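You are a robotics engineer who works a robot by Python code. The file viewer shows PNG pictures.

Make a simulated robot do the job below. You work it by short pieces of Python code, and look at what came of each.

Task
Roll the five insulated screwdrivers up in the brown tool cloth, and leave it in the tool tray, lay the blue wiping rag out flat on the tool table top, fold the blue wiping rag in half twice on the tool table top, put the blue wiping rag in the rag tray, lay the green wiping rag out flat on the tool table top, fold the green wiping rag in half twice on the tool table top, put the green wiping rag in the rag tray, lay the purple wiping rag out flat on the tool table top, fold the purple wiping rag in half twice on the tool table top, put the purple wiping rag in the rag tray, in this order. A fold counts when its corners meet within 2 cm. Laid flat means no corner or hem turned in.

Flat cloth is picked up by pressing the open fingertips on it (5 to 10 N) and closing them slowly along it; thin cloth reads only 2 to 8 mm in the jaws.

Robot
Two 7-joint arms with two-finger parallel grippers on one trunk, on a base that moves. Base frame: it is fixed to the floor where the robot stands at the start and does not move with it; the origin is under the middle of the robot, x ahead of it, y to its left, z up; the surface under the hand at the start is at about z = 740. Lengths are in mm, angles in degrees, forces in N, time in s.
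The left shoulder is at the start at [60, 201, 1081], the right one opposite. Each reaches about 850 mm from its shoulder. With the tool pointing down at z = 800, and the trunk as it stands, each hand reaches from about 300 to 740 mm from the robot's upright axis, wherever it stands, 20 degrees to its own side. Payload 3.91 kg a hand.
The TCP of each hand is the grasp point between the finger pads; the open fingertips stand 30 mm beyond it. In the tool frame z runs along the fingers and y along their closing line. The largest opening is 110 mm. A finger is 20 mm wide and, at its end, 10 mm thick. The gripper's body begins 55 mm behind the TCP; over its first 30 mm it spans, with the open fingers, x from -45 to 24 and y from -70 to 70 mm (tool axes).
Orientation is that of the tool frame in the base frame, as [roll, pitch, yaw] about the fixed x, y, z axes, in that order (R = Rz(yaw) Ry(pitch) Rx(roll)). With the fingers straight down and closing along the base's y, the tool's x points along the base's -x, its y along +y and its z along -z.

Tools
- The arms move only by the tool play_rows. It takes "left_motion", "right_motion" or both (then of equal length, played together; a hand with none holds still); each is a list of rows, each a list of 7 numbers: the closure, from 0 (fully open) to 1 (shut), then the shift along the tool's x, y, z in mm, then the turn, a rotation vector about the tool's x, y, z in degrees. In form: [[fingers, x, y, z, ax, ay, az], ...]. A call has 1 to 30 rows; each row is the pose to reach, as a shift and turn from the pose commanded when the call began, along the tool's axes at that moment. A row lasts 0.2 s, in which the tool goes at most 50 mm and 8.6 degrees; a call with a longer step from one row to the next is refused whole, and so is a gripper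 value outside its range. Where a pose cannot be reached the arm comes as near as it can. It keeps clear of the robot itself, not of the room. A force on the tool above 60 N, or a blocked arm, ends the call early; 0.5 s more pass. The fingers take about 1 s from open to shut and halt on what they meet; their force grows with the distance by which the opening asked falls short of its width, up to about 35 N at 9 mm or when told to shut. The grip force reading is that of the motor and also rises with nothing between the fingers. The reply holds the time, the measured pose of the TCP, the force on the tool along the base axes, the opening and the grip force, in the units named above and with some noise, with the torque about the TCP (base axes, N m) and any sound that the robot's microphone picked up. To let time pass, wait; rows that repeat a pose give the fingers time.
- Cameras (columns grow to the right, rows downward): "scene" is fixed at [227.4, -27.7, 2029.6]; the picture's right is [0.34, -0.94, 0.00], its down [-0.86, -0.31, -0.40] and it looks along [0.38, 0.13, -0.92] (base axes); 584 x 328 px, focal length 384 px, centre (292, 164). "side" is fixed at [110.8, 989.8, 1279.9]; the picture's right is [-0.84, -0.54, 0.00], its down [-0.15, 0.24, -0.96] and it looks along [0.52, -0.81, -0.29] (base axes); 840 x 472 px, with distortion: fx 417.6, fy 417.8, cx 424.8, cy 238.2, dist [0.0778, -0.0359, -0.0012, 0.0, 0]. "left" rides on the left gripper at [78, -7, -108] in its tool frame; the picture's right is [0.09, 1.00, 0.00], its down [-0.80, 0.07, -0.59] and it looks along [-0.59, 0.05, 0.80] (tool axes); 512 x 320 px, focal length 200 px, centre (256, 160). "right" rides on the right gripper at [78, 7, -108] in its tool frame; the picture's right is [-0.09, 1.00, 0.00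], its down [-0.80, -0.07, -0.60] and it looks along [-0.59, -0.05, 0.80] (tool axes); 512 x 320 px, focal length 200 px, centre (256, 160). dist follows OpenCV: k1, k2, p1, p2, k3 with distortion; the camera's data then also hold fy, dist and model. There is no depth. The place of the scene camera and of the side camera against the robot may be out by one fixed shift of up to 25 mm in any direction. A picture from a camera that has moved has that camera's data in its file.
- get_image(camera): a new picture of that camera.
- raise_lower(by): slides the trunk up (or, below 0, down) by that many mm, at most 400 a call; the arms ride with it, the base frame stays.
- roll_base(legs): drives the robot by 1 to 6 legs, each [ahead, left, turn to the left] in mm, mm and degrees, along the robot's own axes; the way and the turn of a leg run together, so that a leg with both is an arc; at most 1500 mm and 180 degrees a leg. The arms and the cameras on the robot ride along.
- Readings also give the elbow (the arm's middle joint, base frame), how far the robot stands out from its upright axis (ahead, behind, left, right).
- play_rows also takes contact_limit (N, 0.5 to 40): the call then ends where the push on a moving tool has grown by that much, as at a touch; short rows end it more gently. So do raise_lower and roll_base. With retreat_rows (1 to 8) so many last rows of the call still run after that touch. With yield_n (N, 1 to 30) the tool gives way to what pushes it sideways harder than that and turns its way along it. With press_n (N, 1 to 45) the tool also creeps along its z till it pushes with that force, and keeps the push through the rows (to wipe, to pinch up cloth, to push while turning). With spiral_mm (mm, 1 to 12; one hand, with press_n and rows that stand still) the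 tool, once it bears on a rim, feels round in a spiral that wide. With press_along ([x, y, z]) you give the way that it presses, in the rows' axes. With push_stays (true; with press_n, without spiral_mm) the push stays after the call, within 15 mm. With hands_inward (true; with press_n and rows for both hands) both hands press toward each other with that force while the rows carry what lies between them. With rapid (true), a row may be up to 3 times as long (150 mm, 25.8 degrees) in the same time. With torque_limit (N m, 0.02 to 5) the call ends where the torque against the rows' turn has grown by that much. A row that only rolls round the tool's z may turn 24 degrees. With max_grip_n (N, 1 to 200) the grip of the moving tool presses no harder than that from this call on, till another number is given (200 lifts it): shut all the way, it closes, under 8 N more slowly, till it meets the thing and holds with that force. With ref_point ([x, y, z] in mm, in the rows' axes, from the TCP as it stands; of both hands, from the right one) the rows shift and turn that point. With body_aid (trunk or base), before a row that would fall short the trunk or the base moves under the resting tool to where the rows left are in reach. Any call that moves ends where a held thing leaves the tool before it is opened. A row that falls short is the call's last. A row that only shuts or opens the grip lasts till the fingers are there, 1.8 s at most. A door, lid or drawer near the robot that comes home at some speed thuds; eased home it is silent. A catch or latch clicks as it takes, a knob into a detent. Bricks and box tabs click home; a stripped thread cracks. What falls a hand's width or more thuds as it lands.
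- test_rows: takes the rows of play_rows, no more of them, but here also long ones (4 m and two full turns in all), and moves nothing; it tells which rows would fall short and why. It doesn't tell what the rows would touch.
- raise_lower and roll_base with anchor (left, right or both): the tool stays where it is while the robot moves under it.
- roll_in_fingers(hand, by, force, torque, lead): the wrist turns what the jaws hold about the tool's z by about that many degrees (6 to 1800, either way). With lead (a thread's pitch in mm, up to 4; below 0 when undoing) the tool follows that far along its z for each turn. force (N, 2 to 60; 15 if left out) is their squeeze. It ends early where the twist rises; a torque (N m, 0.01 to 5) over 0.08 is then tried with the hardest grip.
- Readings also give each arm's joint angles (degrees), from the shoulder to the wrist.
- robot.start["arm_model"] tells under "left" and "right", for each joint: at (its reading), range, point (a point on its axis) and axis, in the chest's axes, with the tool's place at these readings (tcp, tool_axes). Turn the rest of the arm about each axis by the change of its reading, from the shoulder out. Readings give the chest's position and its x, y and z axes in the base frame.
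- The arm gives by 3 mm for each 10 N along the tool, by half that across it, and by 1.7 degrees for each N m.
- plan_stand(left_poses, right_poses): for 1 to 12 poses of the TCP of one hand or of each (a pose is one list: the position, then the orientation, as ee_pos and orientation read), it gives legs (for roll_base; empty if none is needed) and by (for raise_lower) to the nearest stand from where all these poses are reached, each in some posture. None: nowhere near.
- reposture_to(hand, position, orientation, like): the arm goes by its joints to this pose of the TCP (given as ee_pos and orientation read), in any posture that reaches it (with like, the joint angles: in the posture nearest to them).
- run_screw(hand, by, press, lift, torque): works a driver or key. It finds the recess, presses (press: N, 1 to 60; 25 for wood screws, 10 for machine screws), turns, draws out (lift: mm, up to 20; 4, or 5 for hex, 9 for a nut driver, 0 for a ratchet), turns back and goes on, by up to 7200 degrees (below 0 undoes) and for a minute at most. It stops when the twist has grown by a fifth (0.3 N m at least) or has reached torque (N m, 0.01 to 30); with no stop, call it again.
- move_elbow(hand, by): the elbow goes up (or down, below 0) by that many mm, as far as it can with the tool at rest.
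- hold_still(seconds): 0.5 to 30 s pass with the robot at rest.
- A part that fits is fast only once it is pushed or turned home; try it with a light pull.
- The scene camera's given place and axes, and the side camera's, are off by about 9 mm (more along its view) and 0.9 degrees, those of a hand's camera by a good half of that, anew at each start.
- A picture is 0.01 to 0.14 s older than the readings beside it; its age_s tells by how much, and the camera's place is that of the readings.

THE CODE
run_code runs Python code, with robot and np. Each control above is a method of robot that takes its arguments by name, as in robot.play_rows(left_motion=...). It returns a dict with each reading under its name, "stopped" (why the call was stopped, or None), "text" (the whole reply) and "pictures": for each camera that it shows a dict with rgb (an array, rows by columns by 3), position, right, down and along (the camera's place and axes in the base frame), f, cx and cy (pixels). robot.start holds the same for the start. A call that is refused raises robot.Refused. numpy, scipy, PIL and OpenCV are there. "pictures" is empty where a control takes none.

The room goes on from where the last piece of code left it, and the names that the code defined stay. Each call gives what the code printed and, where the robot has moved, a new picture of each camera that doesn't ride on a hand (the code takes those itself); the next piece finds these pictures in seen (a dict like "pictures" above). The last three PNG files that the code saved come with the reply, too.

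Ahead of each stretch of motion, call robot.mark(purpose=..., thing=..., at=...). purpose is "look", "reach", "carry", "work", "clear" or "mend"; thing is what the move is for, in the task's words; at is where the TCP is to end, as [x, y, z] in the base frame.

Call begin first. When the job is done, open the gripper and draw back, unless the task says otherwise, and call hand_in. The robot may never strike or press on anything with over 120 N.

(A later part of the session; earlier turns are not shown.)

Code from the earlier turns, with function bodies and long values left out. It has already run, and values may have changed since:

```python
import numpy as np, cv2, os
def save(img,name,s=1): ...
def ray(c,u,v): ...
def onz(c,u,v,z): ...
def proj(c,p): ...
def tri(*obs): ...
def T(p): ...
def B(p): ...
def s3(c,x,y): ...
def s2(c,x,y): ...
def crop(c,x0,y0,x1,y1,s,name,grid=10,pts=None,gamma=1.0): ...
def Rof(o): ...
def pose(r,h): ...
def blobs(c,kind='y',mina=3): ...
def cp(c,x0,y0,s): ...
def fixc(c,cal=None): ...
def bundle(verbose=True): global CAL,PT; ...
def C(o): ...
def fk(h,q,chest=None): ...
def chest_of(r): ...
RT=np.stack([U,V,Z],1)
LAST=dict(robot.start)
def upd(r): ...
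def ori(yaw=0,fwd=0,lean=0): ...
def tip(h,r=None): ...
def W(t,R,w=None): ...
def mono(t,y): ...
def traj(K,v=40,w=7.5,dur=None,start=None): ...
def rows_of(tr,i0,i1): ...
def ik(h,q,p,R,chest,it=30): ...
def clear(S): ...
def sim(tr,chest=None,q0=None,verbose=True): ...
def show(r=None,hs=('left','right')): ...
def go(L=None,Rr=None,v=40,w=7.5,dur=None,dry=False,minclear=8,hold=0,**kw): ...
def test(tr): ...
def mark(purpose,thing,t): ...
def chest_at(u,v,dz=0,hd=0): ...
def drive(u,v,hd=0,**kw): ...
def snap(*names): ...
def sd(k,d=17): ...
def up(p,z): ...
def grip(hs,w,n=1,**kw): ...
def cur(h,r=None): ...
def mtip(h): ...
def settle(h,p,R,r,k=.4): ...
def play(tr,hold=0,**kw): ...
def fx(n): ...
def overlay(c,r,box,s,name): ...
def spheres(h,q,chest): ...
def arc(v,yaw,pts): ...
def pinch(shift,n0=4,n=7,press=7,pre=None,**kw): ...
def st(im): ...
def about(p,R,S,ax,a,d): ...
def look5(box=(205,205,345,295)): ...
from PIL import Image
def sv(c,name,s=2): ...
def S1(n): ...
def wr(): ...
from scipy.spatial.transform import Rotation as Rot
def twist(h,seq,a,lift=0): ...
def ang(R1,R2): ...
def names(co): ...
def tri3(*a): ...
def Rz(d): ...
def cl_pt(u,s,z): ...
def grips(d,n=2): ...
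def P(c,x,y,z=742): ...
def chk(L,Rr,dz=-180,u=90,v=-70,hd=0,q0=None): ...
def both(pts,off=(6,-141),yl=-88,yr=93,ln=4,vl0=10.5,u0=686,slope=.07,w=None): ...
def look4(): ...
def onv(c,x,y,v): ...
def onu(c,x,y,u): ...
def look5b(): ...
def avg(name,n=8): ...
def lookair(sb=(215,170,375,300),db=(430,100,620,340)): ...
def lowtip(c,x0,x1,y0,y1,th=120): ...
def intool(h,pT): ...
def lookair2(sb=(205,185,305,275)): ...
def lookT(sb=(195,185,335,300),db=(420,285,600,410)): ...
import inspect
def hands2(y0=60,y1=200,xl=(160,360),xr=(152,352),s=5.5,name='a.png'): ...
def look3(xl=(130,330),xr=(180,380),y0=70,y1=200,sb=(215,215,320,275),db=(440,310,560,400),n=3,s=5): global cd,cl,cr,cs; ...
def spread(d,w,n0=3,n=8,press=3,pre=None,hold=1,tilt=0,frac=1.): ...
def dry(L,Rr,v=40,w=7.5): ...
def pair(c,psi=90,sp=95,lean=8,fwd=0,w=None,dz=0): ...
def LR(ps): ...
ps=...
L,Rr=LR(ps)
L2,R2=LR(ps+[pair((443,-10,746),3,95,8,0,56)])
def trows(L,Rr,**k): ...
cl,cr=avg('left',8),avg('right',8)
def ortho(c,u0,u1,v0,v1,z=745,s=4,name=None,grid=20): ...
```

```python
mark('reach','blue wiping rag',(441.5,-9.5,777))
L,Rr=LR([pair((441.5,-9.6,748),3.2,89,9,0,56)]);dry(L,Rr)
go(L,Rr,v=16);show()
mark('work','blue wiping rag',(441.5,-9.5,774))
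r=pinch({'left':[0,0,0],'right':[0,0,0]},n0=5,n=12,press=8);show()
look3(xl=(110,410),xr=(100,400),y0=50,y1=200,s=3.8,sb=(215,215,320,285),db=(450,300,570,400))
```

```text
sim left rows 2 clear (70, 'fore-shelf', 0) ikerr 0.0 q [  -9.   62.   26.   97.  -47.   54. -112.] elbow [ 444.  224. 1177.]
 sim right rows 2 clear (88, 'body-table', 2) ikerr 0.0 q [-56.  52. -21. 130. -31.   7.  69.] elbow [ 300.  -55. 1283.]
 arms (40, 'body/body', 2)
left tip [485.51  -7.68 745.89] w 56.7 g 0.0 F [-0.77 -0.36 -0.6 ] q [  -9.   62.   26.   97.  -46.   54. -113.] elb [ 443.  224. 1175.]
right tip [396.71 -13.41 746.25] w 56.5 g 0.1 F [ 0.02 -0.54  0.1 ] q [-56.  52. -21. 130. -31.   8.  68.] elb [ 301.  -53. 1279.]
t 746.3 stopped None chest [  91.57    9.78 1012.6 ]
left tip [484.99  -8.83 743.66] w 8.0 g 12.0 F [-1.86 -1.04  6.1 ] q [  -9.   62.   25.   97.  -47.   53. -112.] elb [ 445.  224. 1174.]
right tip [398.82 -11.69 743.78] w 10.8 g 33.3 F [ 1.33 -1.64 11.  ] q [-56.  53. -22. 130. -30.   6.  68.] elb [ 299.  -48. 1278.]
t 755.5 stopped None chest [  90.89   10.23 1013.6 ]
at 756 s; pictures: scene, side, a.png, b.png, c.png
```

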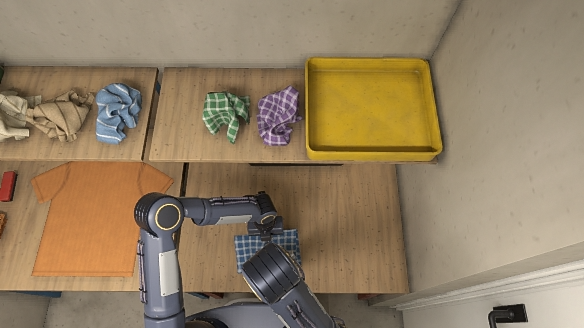

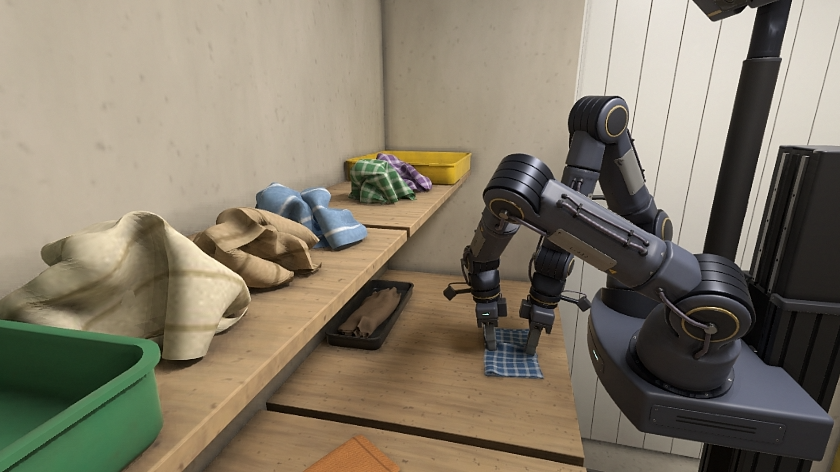

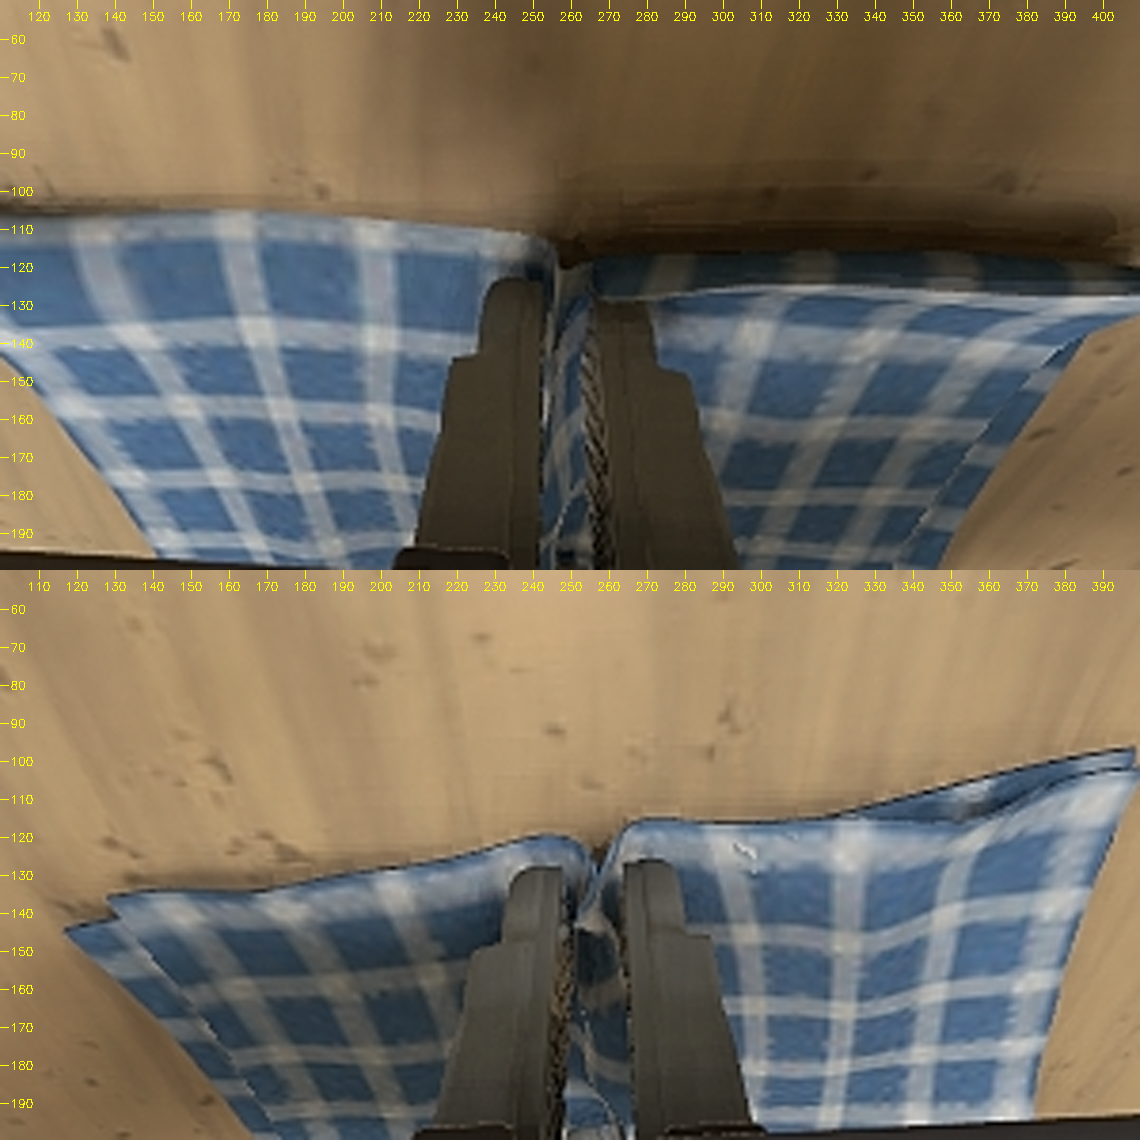

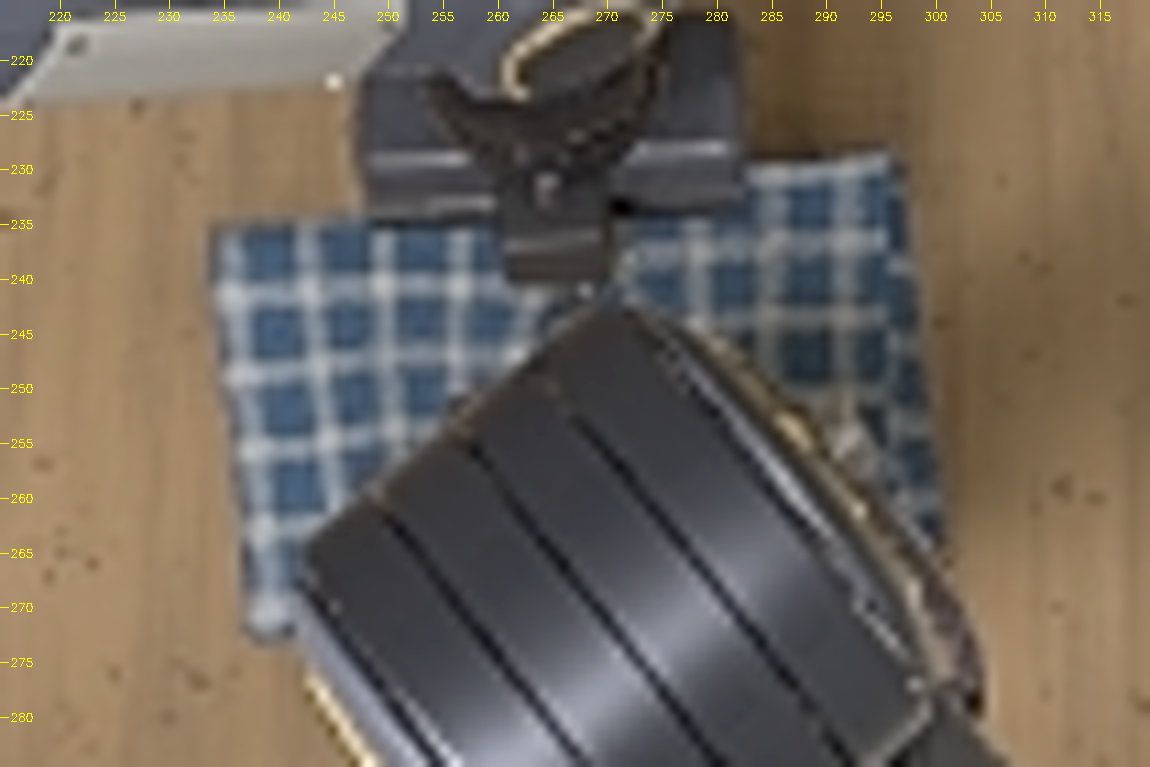

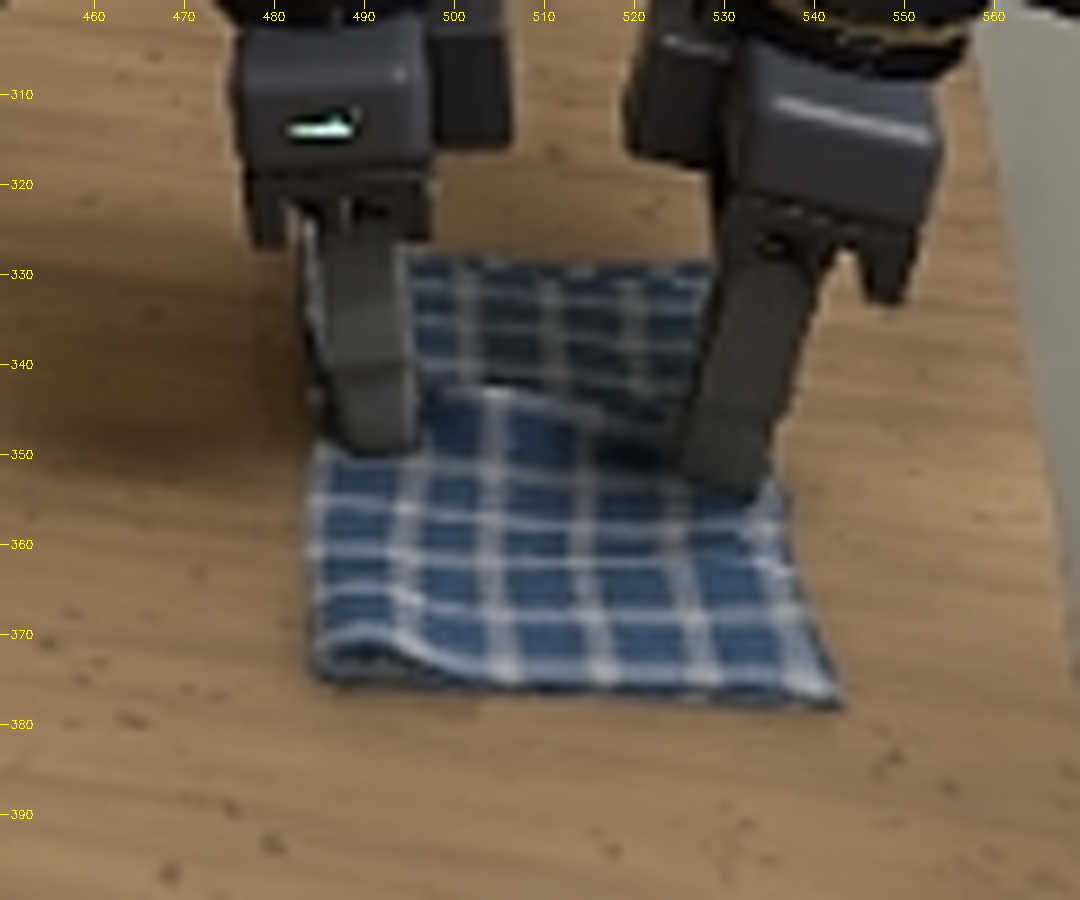

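```python
print(r['text'][-900:])
cl,cr=avg('left',6),avg('right',6)
ortho(cl,350,540,-150,135,z=744,name='a.png');ortho(cr,350,540,-150,135,z=744,name='b.png');
for n,(x,y,z) in dict(Ru=(128,136,744),Rl=(117,144,741),Lu=(398,102,745),Ll=(398,97,741)).items():
    p=P(cr,x,y,z);print(n,p,np.linalg.norm((p-tip('right',LAST))[:2]).round(1))
```

```text
e: [-0.51, -0.31, 7.89]
left_moment: [-0.05, -0.04, -0.05]
left_width: 8.0
left_grasp_force: 12.0
left_joint angles: [-9.0, 62.3, 25.2, 97.0, -46.9, 52.7, -112.1]
left_elbow: [344.4, 360.4, 1173.6]
right_ee_pos: [375.3, 120.8, 773.4]
right_orientation: [180.0, 9.1, -157.2]
right_wrist_force: [1.8, -1.1, 11.0]
right_mean force: [1.17, -0.47, 7.89]
right_moment: [-0.07, 0.0, -0.01]
right_width: 10.8
right_grasp_force: 33.3
right_joint angles: [-56.4, 53.1, -22.2, 130.0, -30.5, 6.1, 67.8]
right_elbow: [298.0, 55.0, 1278.0]
left joints allow a turn about the tool's z of: [70.0, -230.0]
right joints allow a turn about the tool's z of: [210.0, -280.0]
trunk travel left (down, up): [-455.0, 135.0]
robot x, y, heading: [84.8, 36.2, 19.9]
stands out: [521.0, 287.0, 287.0, 297.0]
chest position: [82.2, 40.1, 1013.6]
chest axes: [[0.9404, 0.34, -0.0005], [-0.34, 0.9404, 0.0], [0.0005, 0.0002, 1.0]]
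Ru [ 389.1 -108.5  744. ] 97.3
Rl [ 399.  -123.5  741. ] 111.8
Lu [367.1  82.6 745. ] 99.5
Ll [365.7  84.  741. ] 101.3
at 756 s; pictures: a.png, b.png
```

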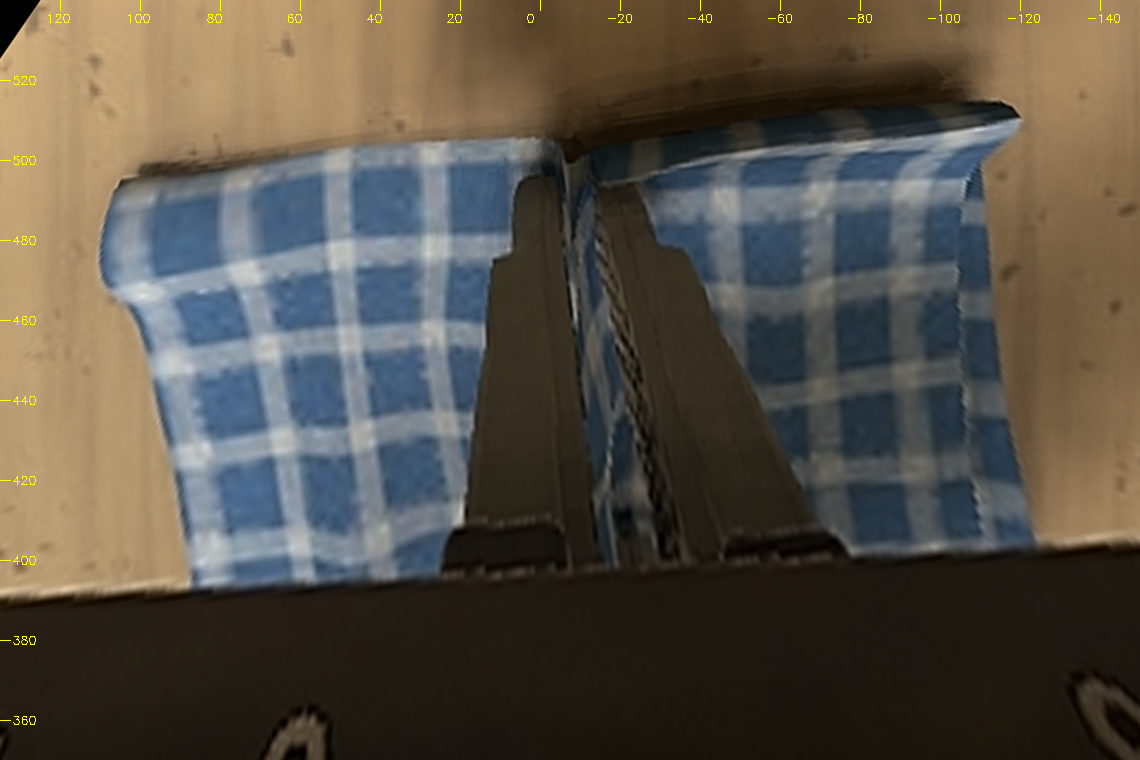

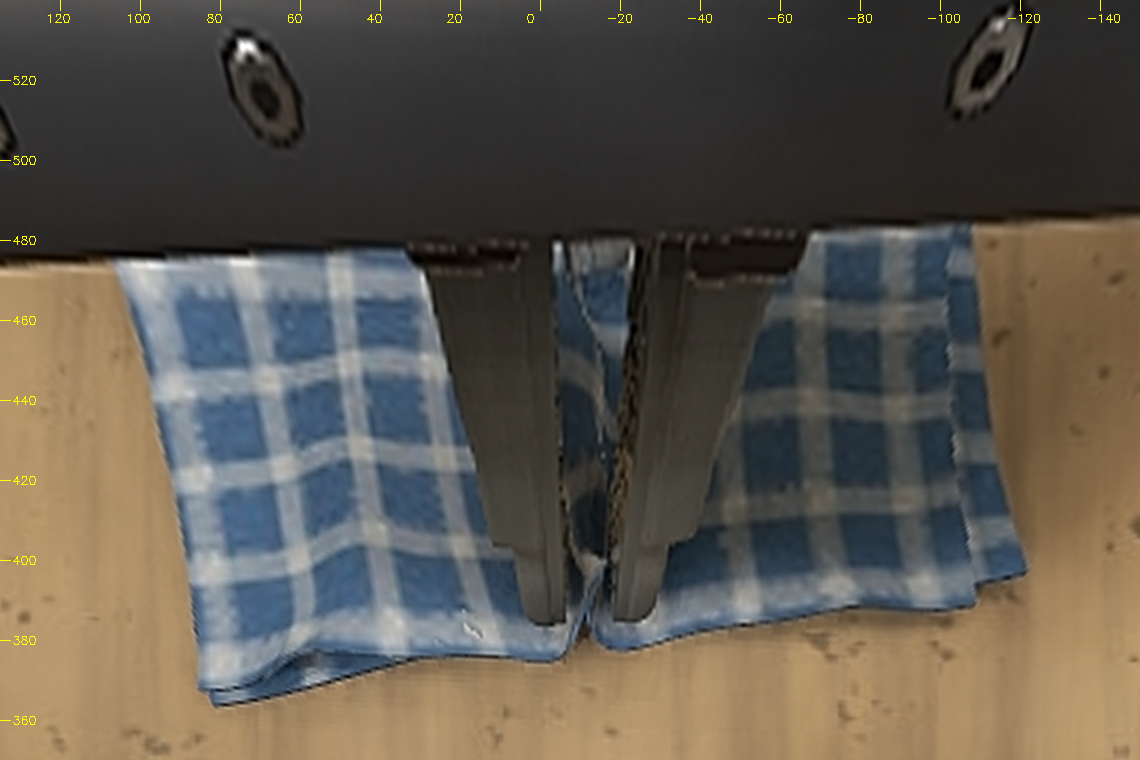

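```python
q0={'left':[-15,40,0,110,-35,35,-40],'right':[0,38,12,115,-48,38,-35]}
for (bu,bv,dz) in[(91,10,-70),(91,-70,-20),(91,-70,60)]:
    print('stand',bu,bv,dz)
    ps=[pair((560,-120,1230),90,92,9,30),pair((775,-205,1245),90,92,9,35),pair((668,-205,1128),90,92,9,25),pair((880,-205,1240),90,92,9,45),pair((790,-205,1128),90,92,9,35),pair((668,-330,1128),90,92,9,25)]
    chk(*LR(ps),dz=dz,u=bu,v=bv,q0=q0)
```

```text
stand 91 10 -70
 l [ 560.  -74. 1230.] e0 (162, 'body-ytray') [-45  30  14  58 -36  84 -41] r [ 560. -166. 1230.] e0 (149, 'upper-wallR') [  4   3  31  76 -23  78 -71]
 l [ 775. -159. 1245.] e380 (-41, 'wrist-ytray') [-46  89   8   2 -43 115 -91] r [ 775. -251. 1245.] e49 (78, 'body-ytray') [ -8  51  25   2 -37  99 -99]
 l [ 668. -159. 1128.] e0 (16, 'body-ytray') [-42  58  14  30 -36  83 -47] r [ 668. -251. 1128.] e0 (16, 'body-ytray') [ 17  21  30  68 -24  72 -84]
 l [ 880. -159. 1240.] e511 (-41, 'wrist-shelf') [ -42   95    8    2  -43  115 -106] r [ 880. -251. 1240.] e235 (-32, 'body-ytray') [ -11   66   26    2  -38   94 -112]
 l [ 790. -159. 1128.] e170 (-40, 'flange-ytray') [-41  84  12   2 -39  90 -70] r [ 790. -251. 1128.] e0 (-14, 'body-ytray') [ 11  38  29  45 -32  67 -87]
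 l [ 668. -284. 1128.] e292 (28, 'cam-shelf') [-55  94  10   2 -40 114 -67] r [ 668. -376. 1128.] e0 (-22, 'cam-wallR') [  31   24   32   55  -20   78 -101]
stand 91 -70 -20
 l [ 560.  -74. 1230.] e0 (162, 'body-ytray') [-34  17  13  79 -33  71 -44] r [ 560. -166. 1230.] e0 (78, 'upper-wallR') [ -5   8  32  86 -30  70 -56]
 l [ 775. -159. 1245.] e115 (26, 'body-ytray') [-38  73  11   2 -38  94 -73] r [ 775. -251. 1245.] e0 (59, 'upper-wallR') [ -3  39  28  36 -37  77 -80]
 l [ 668. -159. 1128.] e0 (16, 'body-ytray') [-32  44  13  60 -35  67 -45] r [ 668. -251. 1128.] e0 (15, 'upper-wallR') [  9  23  29  79 -30  62 -71]
 l [ 880. -159. 1240.] e275 (-37, 'flange-ytray') [-35  84  12   2 -38  88 -85] r [ 880. -251. 1240.] e86 (34, 'body-ytray') [-12  64  28   2 -41  79 -97]
 l [ 790. -159. 1128.] e0 (-14, 'body-ytray') [-29  60  11  34 -39  65 -56] r [ 790. -251. 1128.] e0 (-14, 'body-ytray') [  6  39  28  58 -38  57 -75]
 l [ 668. -284. 1128.] e0 (16, 'body-ytray') [-44  64  12  29 -36  79 -43] r [ 668. -376. 1128.] e0 (-22, 'cam-wallR') [ 28  21  33  73 -23  65 -90]
stand 91 -70 60
 l [ 560.  -74. 1230.] e0 (162, 'body-ytray') [-33  17  10  94 -35  57 -39] r [ 560. -166. 1230.] e0 (79, 'upper-wallR') [ -2   7  30 100 -32  56 -53]
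 l [ 775. -159. 1245.] e0 (103, 'body-ytray') [-32  58  10  31 -37  69 -57] r [ 775. -251. 1245.] e0 (33, 'upper-wallR') [  3  35  26  56 -34  61 -76]
 l [ 668. -159. 1128.] e0 (16, 'body-ytray') [-31  46   9  71 -36  54 -41] r [ 668. -251. 1128.] e0 (9, 'upper-wallR') [ 11  25  25  89 -32  48 -69]
 l [ 880. -159. 1240.] e146 (-17, 'body-ytray') [-31  83  11   2 -37  74 -76] r [ 880. -251. 1240.] e0 (37, 'body-wallB') [  0  52  26  33 -38  57 -84]
 l [ 790. -159. 1128.] e0 (-14, 'body-ytray') [-27  59   8  48 -39  51 -50] r [ 790. -251. 1128.] e0 (-14, 'body-ytray') [  8  40  23  69 -38  44 -72]
 l [ 668. -284. 1128.] e0 (16, 'body-ytray') [-42  63   9  46 -36  64 -37] r [ 668. -376. 1128.] e0 (-22, 'cam-wallR') [ 30  24  30  84 -24  52 -90]
at 756 s; pictures: none, as the robot has not moved
```

```python
mark('work','blue wiping rag',(550,-10,895))
ps=[pair((442,-10,775),3,88,9,0),pair((443,-10,830),6,89,9,0),pair((450,-10,868),25,90,9,0),pair((490,-10,875),62,91,9,5),pair((552,-10,872),90,91,9,14)]
L,Rr=LR(ps);dry(L,Rr,v=28)
go(L[:3],Rr[:3],v=26);show()
cl,cr,cs,cd=snap('left','right','scene','side')
hands2(30,200,xl=(130,390),xr=(120,380),s=4,name='a.png');crop(cd,450,270,570,390,9,'c.png');
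```

```text
sim left rows 17 clear (37, 'wrist-shelf', 6) ikerr 0.3 q [-19.  35.   8. 108. -37.  35. -39.] elbow [ 331.  249. 1295.]
 sim right rows 17 clear (65, 'wrist-shelf', 17) ikerr 0.1 q [-12.  31.   9. 111. -36.  34. -44.] elbow [ 321. -256. 1297.]
 arms (37, 'body/body', 0)
left tip [490.49   8.72 866.38] w 3.5 g 35.1 F [-2.52 -1.12  0.8 ] q [  -9.   45.   29.   98.  -33.   63. -100.] elb [ 387.  260. 1247.]
right tip [409.52 -31.04 866.77] w 10.2 g 32.1 F [ 2.81  1.34 -0.6 ] q [-42.  24.  -7. 129. -28.  33.  34.] elb [ 252. -209. 1334.]
t 757.4 stopped None chest [  91.2    10.23 1013.5 ]
at 758 s; pictures: scene, side, a.png, c.png
```

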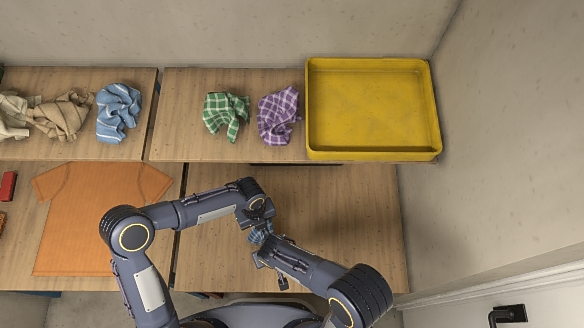

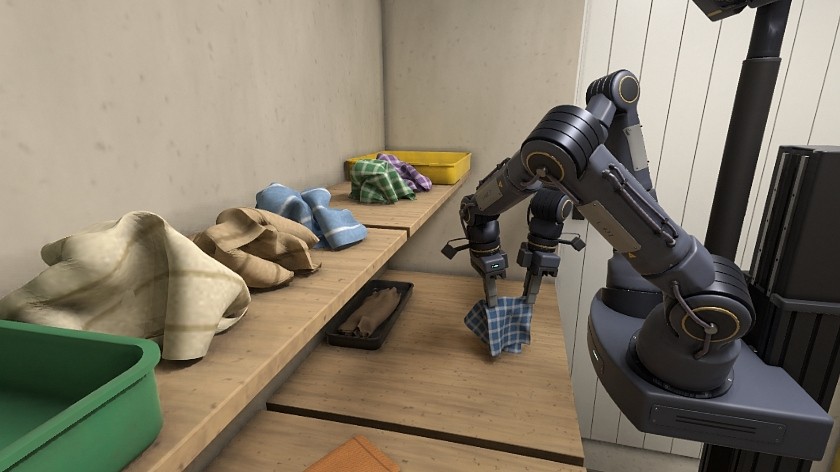

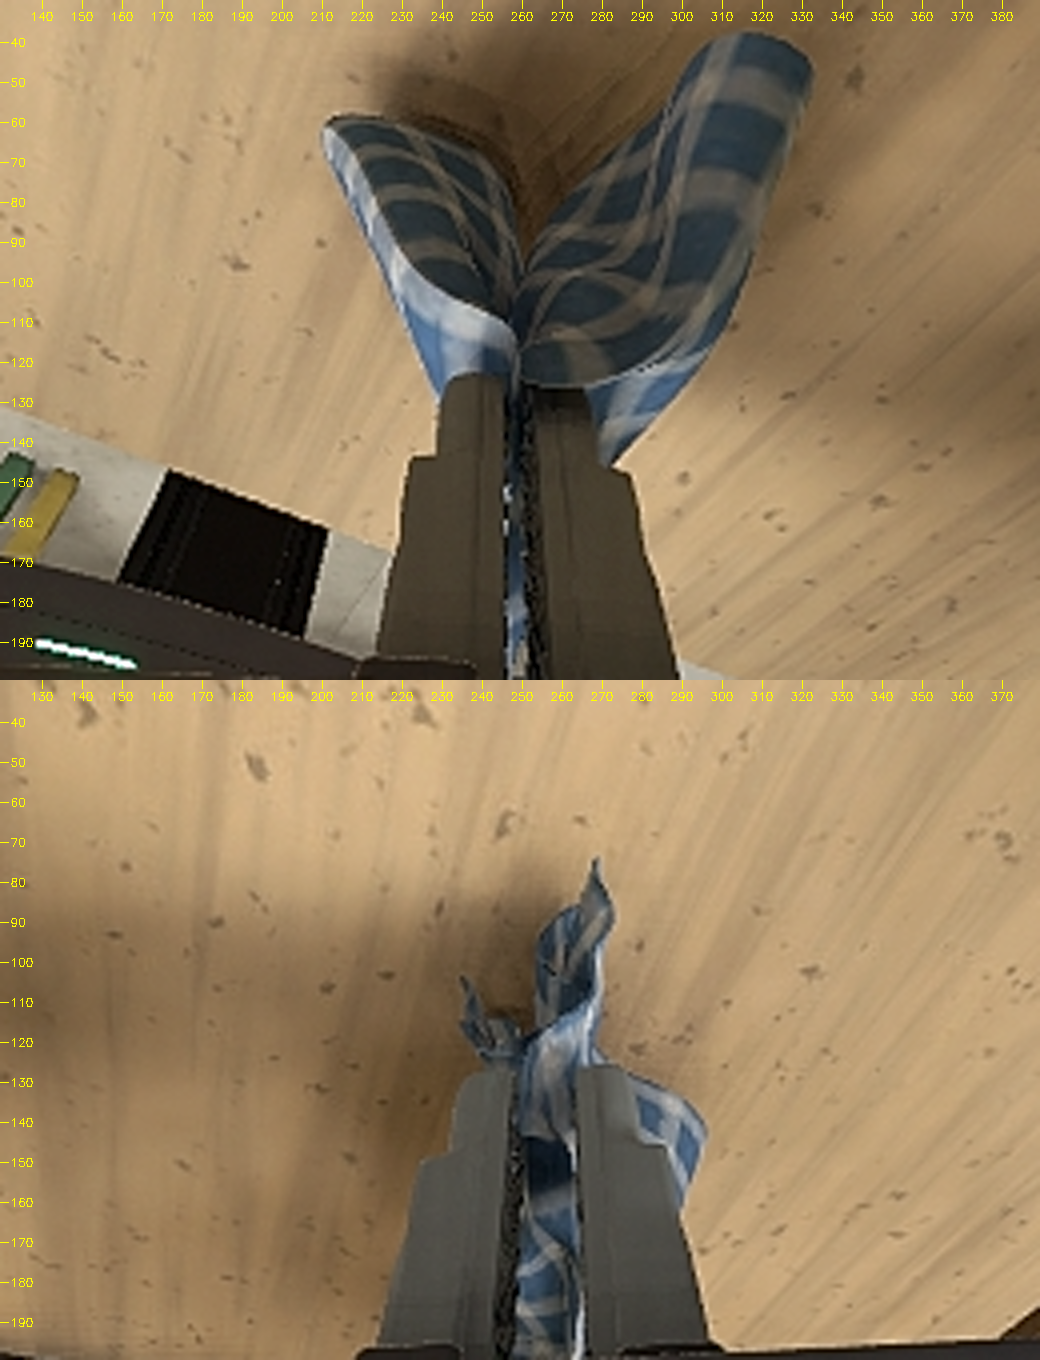

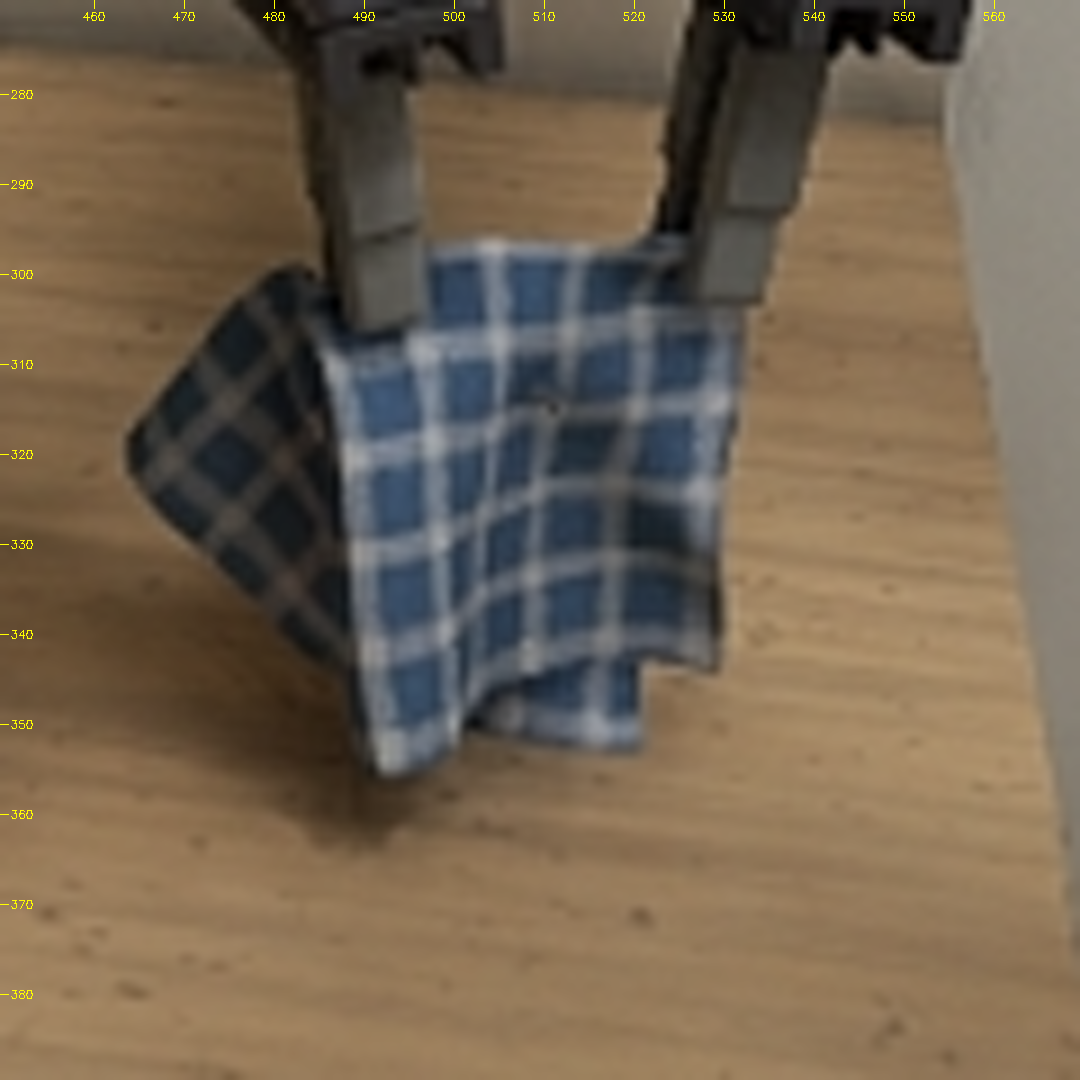

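```python
ps=[pair((495,-10,878),60,88,9,5),pair((565,-10,872),90,88,9,16)]
L,Rr=LR(ps);dry(L,Rr,v=30)
go(L,Rr,v=30,hold=2);show()
cl,cr,cs,cd=snap('left','right','scene','side')
hands2(20,200,xl=(130,390),xr=(120,380),s=3.6,name='a.png');crop(cd,410,270,530,390,9,'c.png');crop(cs,225,180,305,250,12,'b.png');
```

```text
sim left rows 11 clear (37, 'wrist-shelf', 0) ikerr 0.2 q [-20.  36.   7. 107. -38.  33. -38.] elbow [ 334.  244. 1294.]
 sim right rows 11 clear (60, 'wrist-shelf', 11) ikerr 0.1 q [-13.  32.   8. 110. -38.  32. -43.] elbow [ 325. -251. 1296.]
 arms (37, 'body/body', 8)
left tip [566.42  36.78 869.67] w 3.5 g 34.5 F [ 0.95 -1.51 -0.3 ] q [-20.  36.   6. 107. -38.  33. -39.] elb [ 336.  243. 1292.]
right tip [564.61 -56.09 867.86] w 3.2 g 7.0 F [-0.73  1.53 -0.5 ] q [-13.  32.   8. 110. -38.  32. -43.] elb [ 327. -251. 1296.]
t 761.0 stopped None chest [  91.26   10.1  1013.5 ]
at 761 s; pictures: scene, side, a.png, c.png, b.png
```

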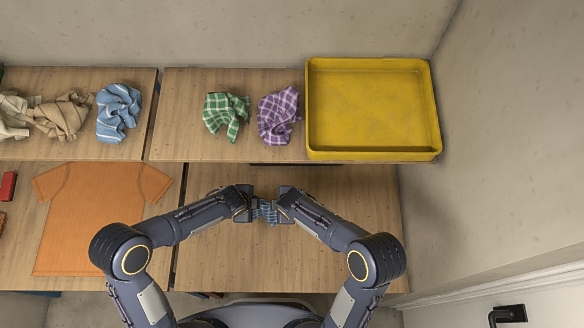

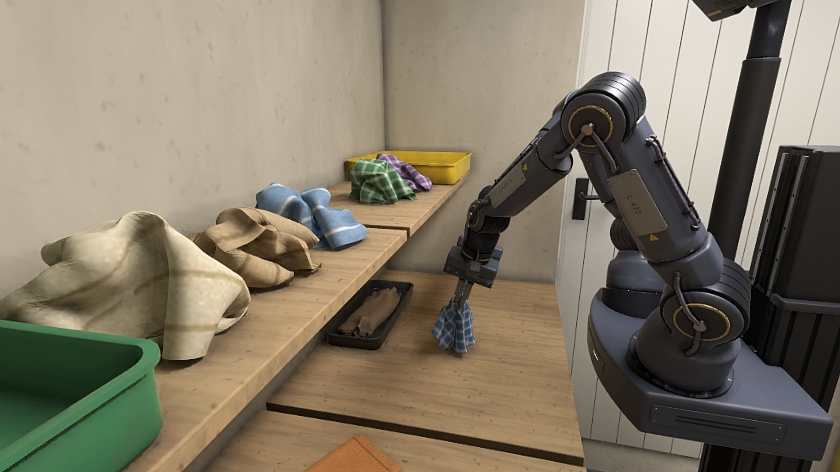

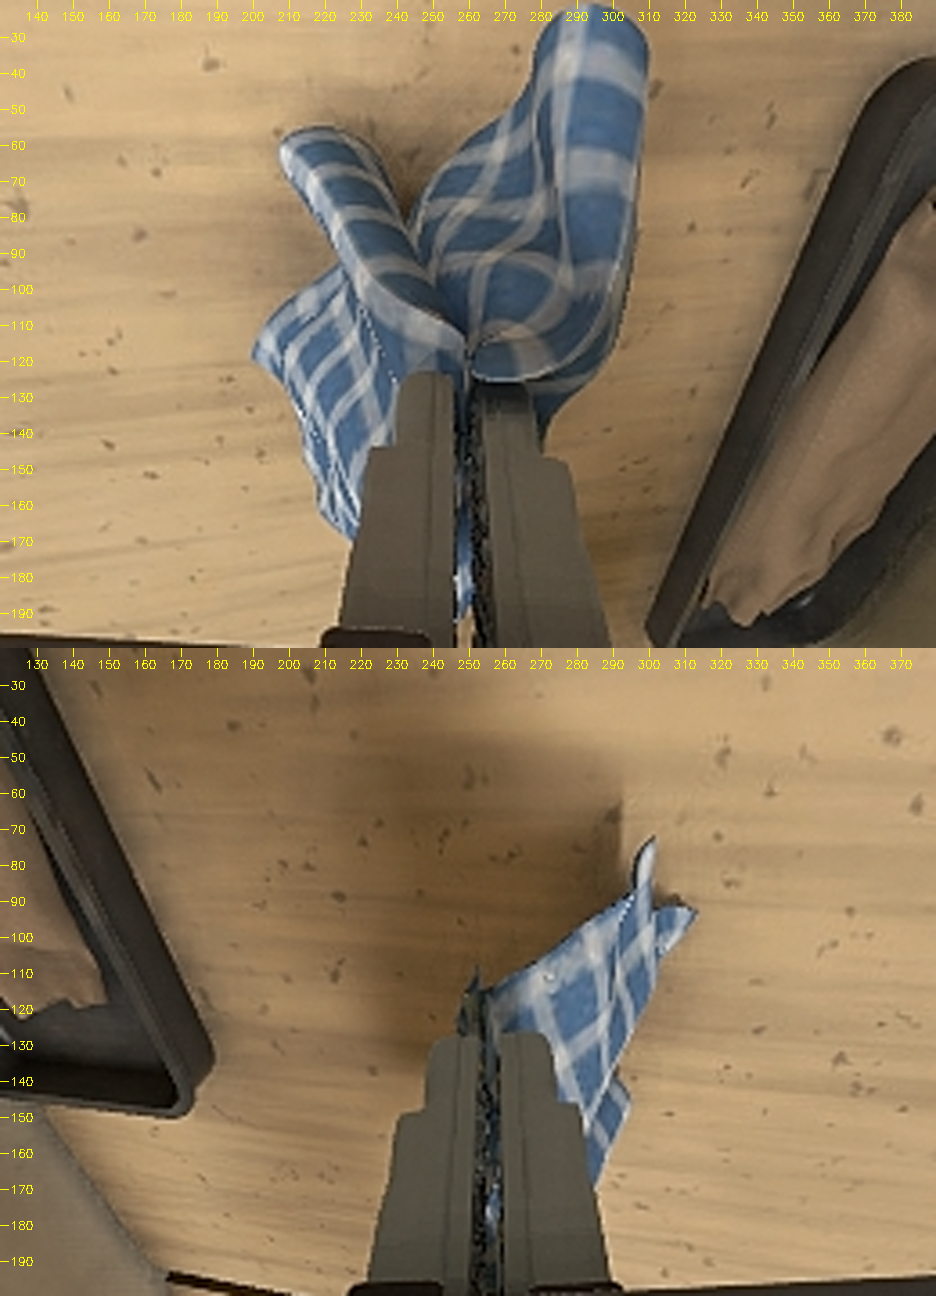

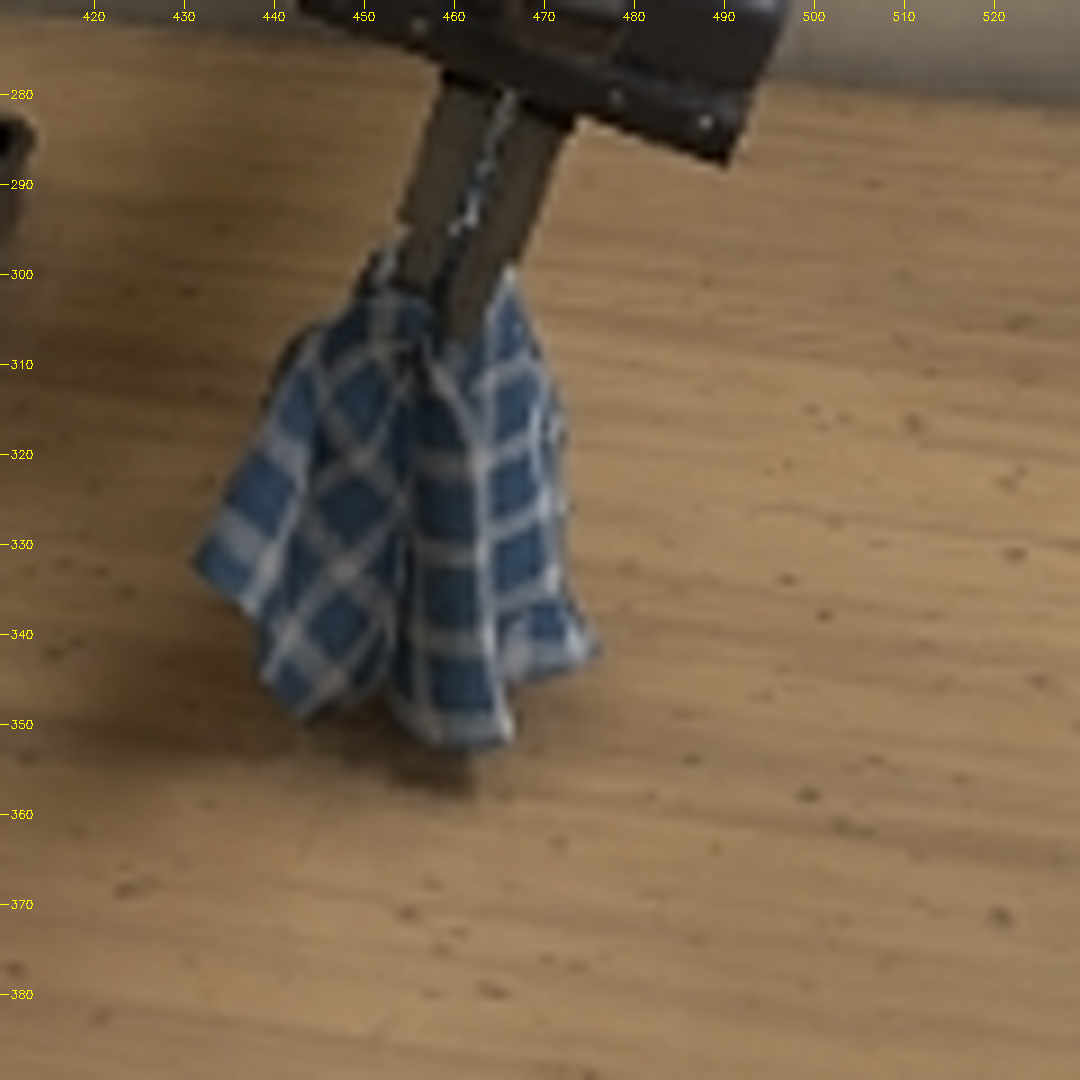

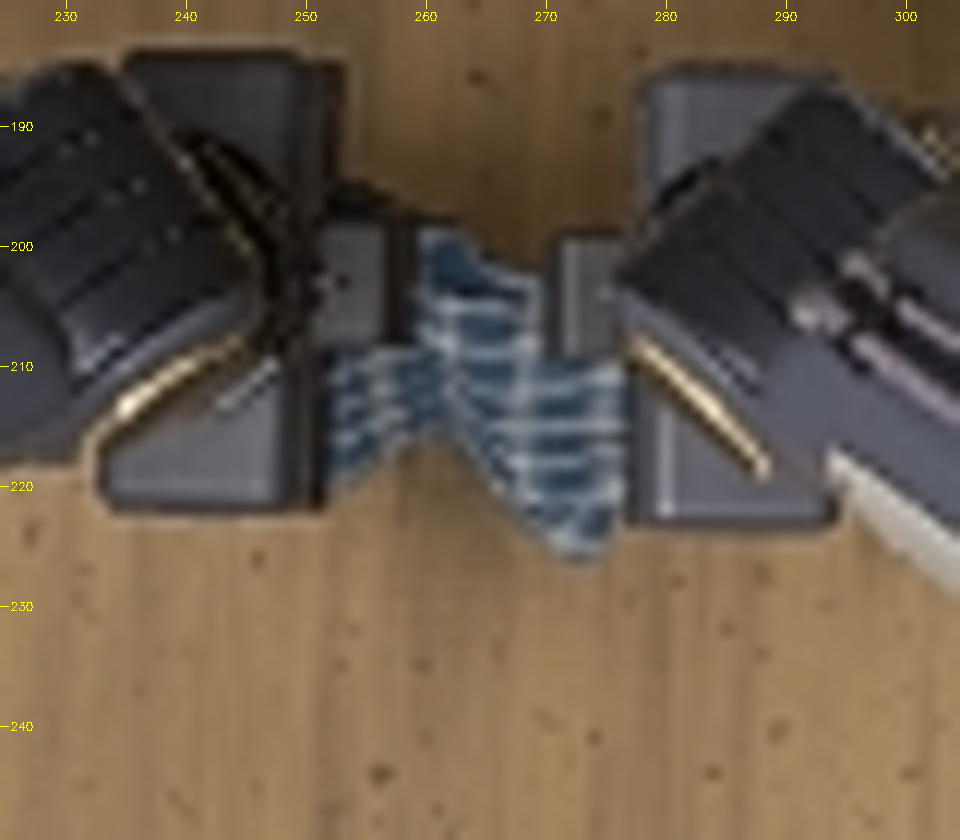

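```python
mark('work','blue wiping rag',(432,-10,780))
ps=[pair((556,-10,852),90,87,9,16),pair((520,-10,833),90,87,9,16),pair((480,-10,805),90,87,9,16),pair((448,-10,775),90,87,9,16),pair((432,-10,754),90,87,9,15)]
L,Rr=LR(ps);dry(L,Rr,v=16);trows(L,Rr,v=16)
go(L,Rr,v=16,hold=1);show()
look3(xl=(170,450),xr=(60,340),y0=40,y1=200,s=4,sb=(225,205,305,275),db=(450,310,560,390))
```

```text
sim left rows 13 clear (59, 'wrist-shelf', 0) ikerr 0.3 q [-58.  53. -32. 132. -51. -10.  -5.] elbow [ 296.   67. 1281.]
 sim right rows 13 clear (60, 'wrist-shelf', 0) ikerr 0.2 q [-54.  52. -37. 136. -52. -15. -11.] elbow [ 307.  -58. 1282.]
 arms (-7, 'upper/upper', 13)
every row is in reach
left tip [433.13  33.46 755.17] w 3.6 g 35.0 F [ 0.18 -0.38  4.3 ] q [-57.  53. -31. 132. -50.  -9.  -6.] elb [ 296.   68. 1281.]
right tip [432.24 -53.65 751.8 ] w 3.2 g 6.5 F [0.36 0.72 0.2 ] q [-54.  52. -37. 136. -50. -15. -13.] elb [ 309.  -58. 1279.]
t 765.0 stopped None chest [  90.85   10.14 1013.5 ]
at 765 s; pictures: scene, side, a.png, b.png, c.png
```

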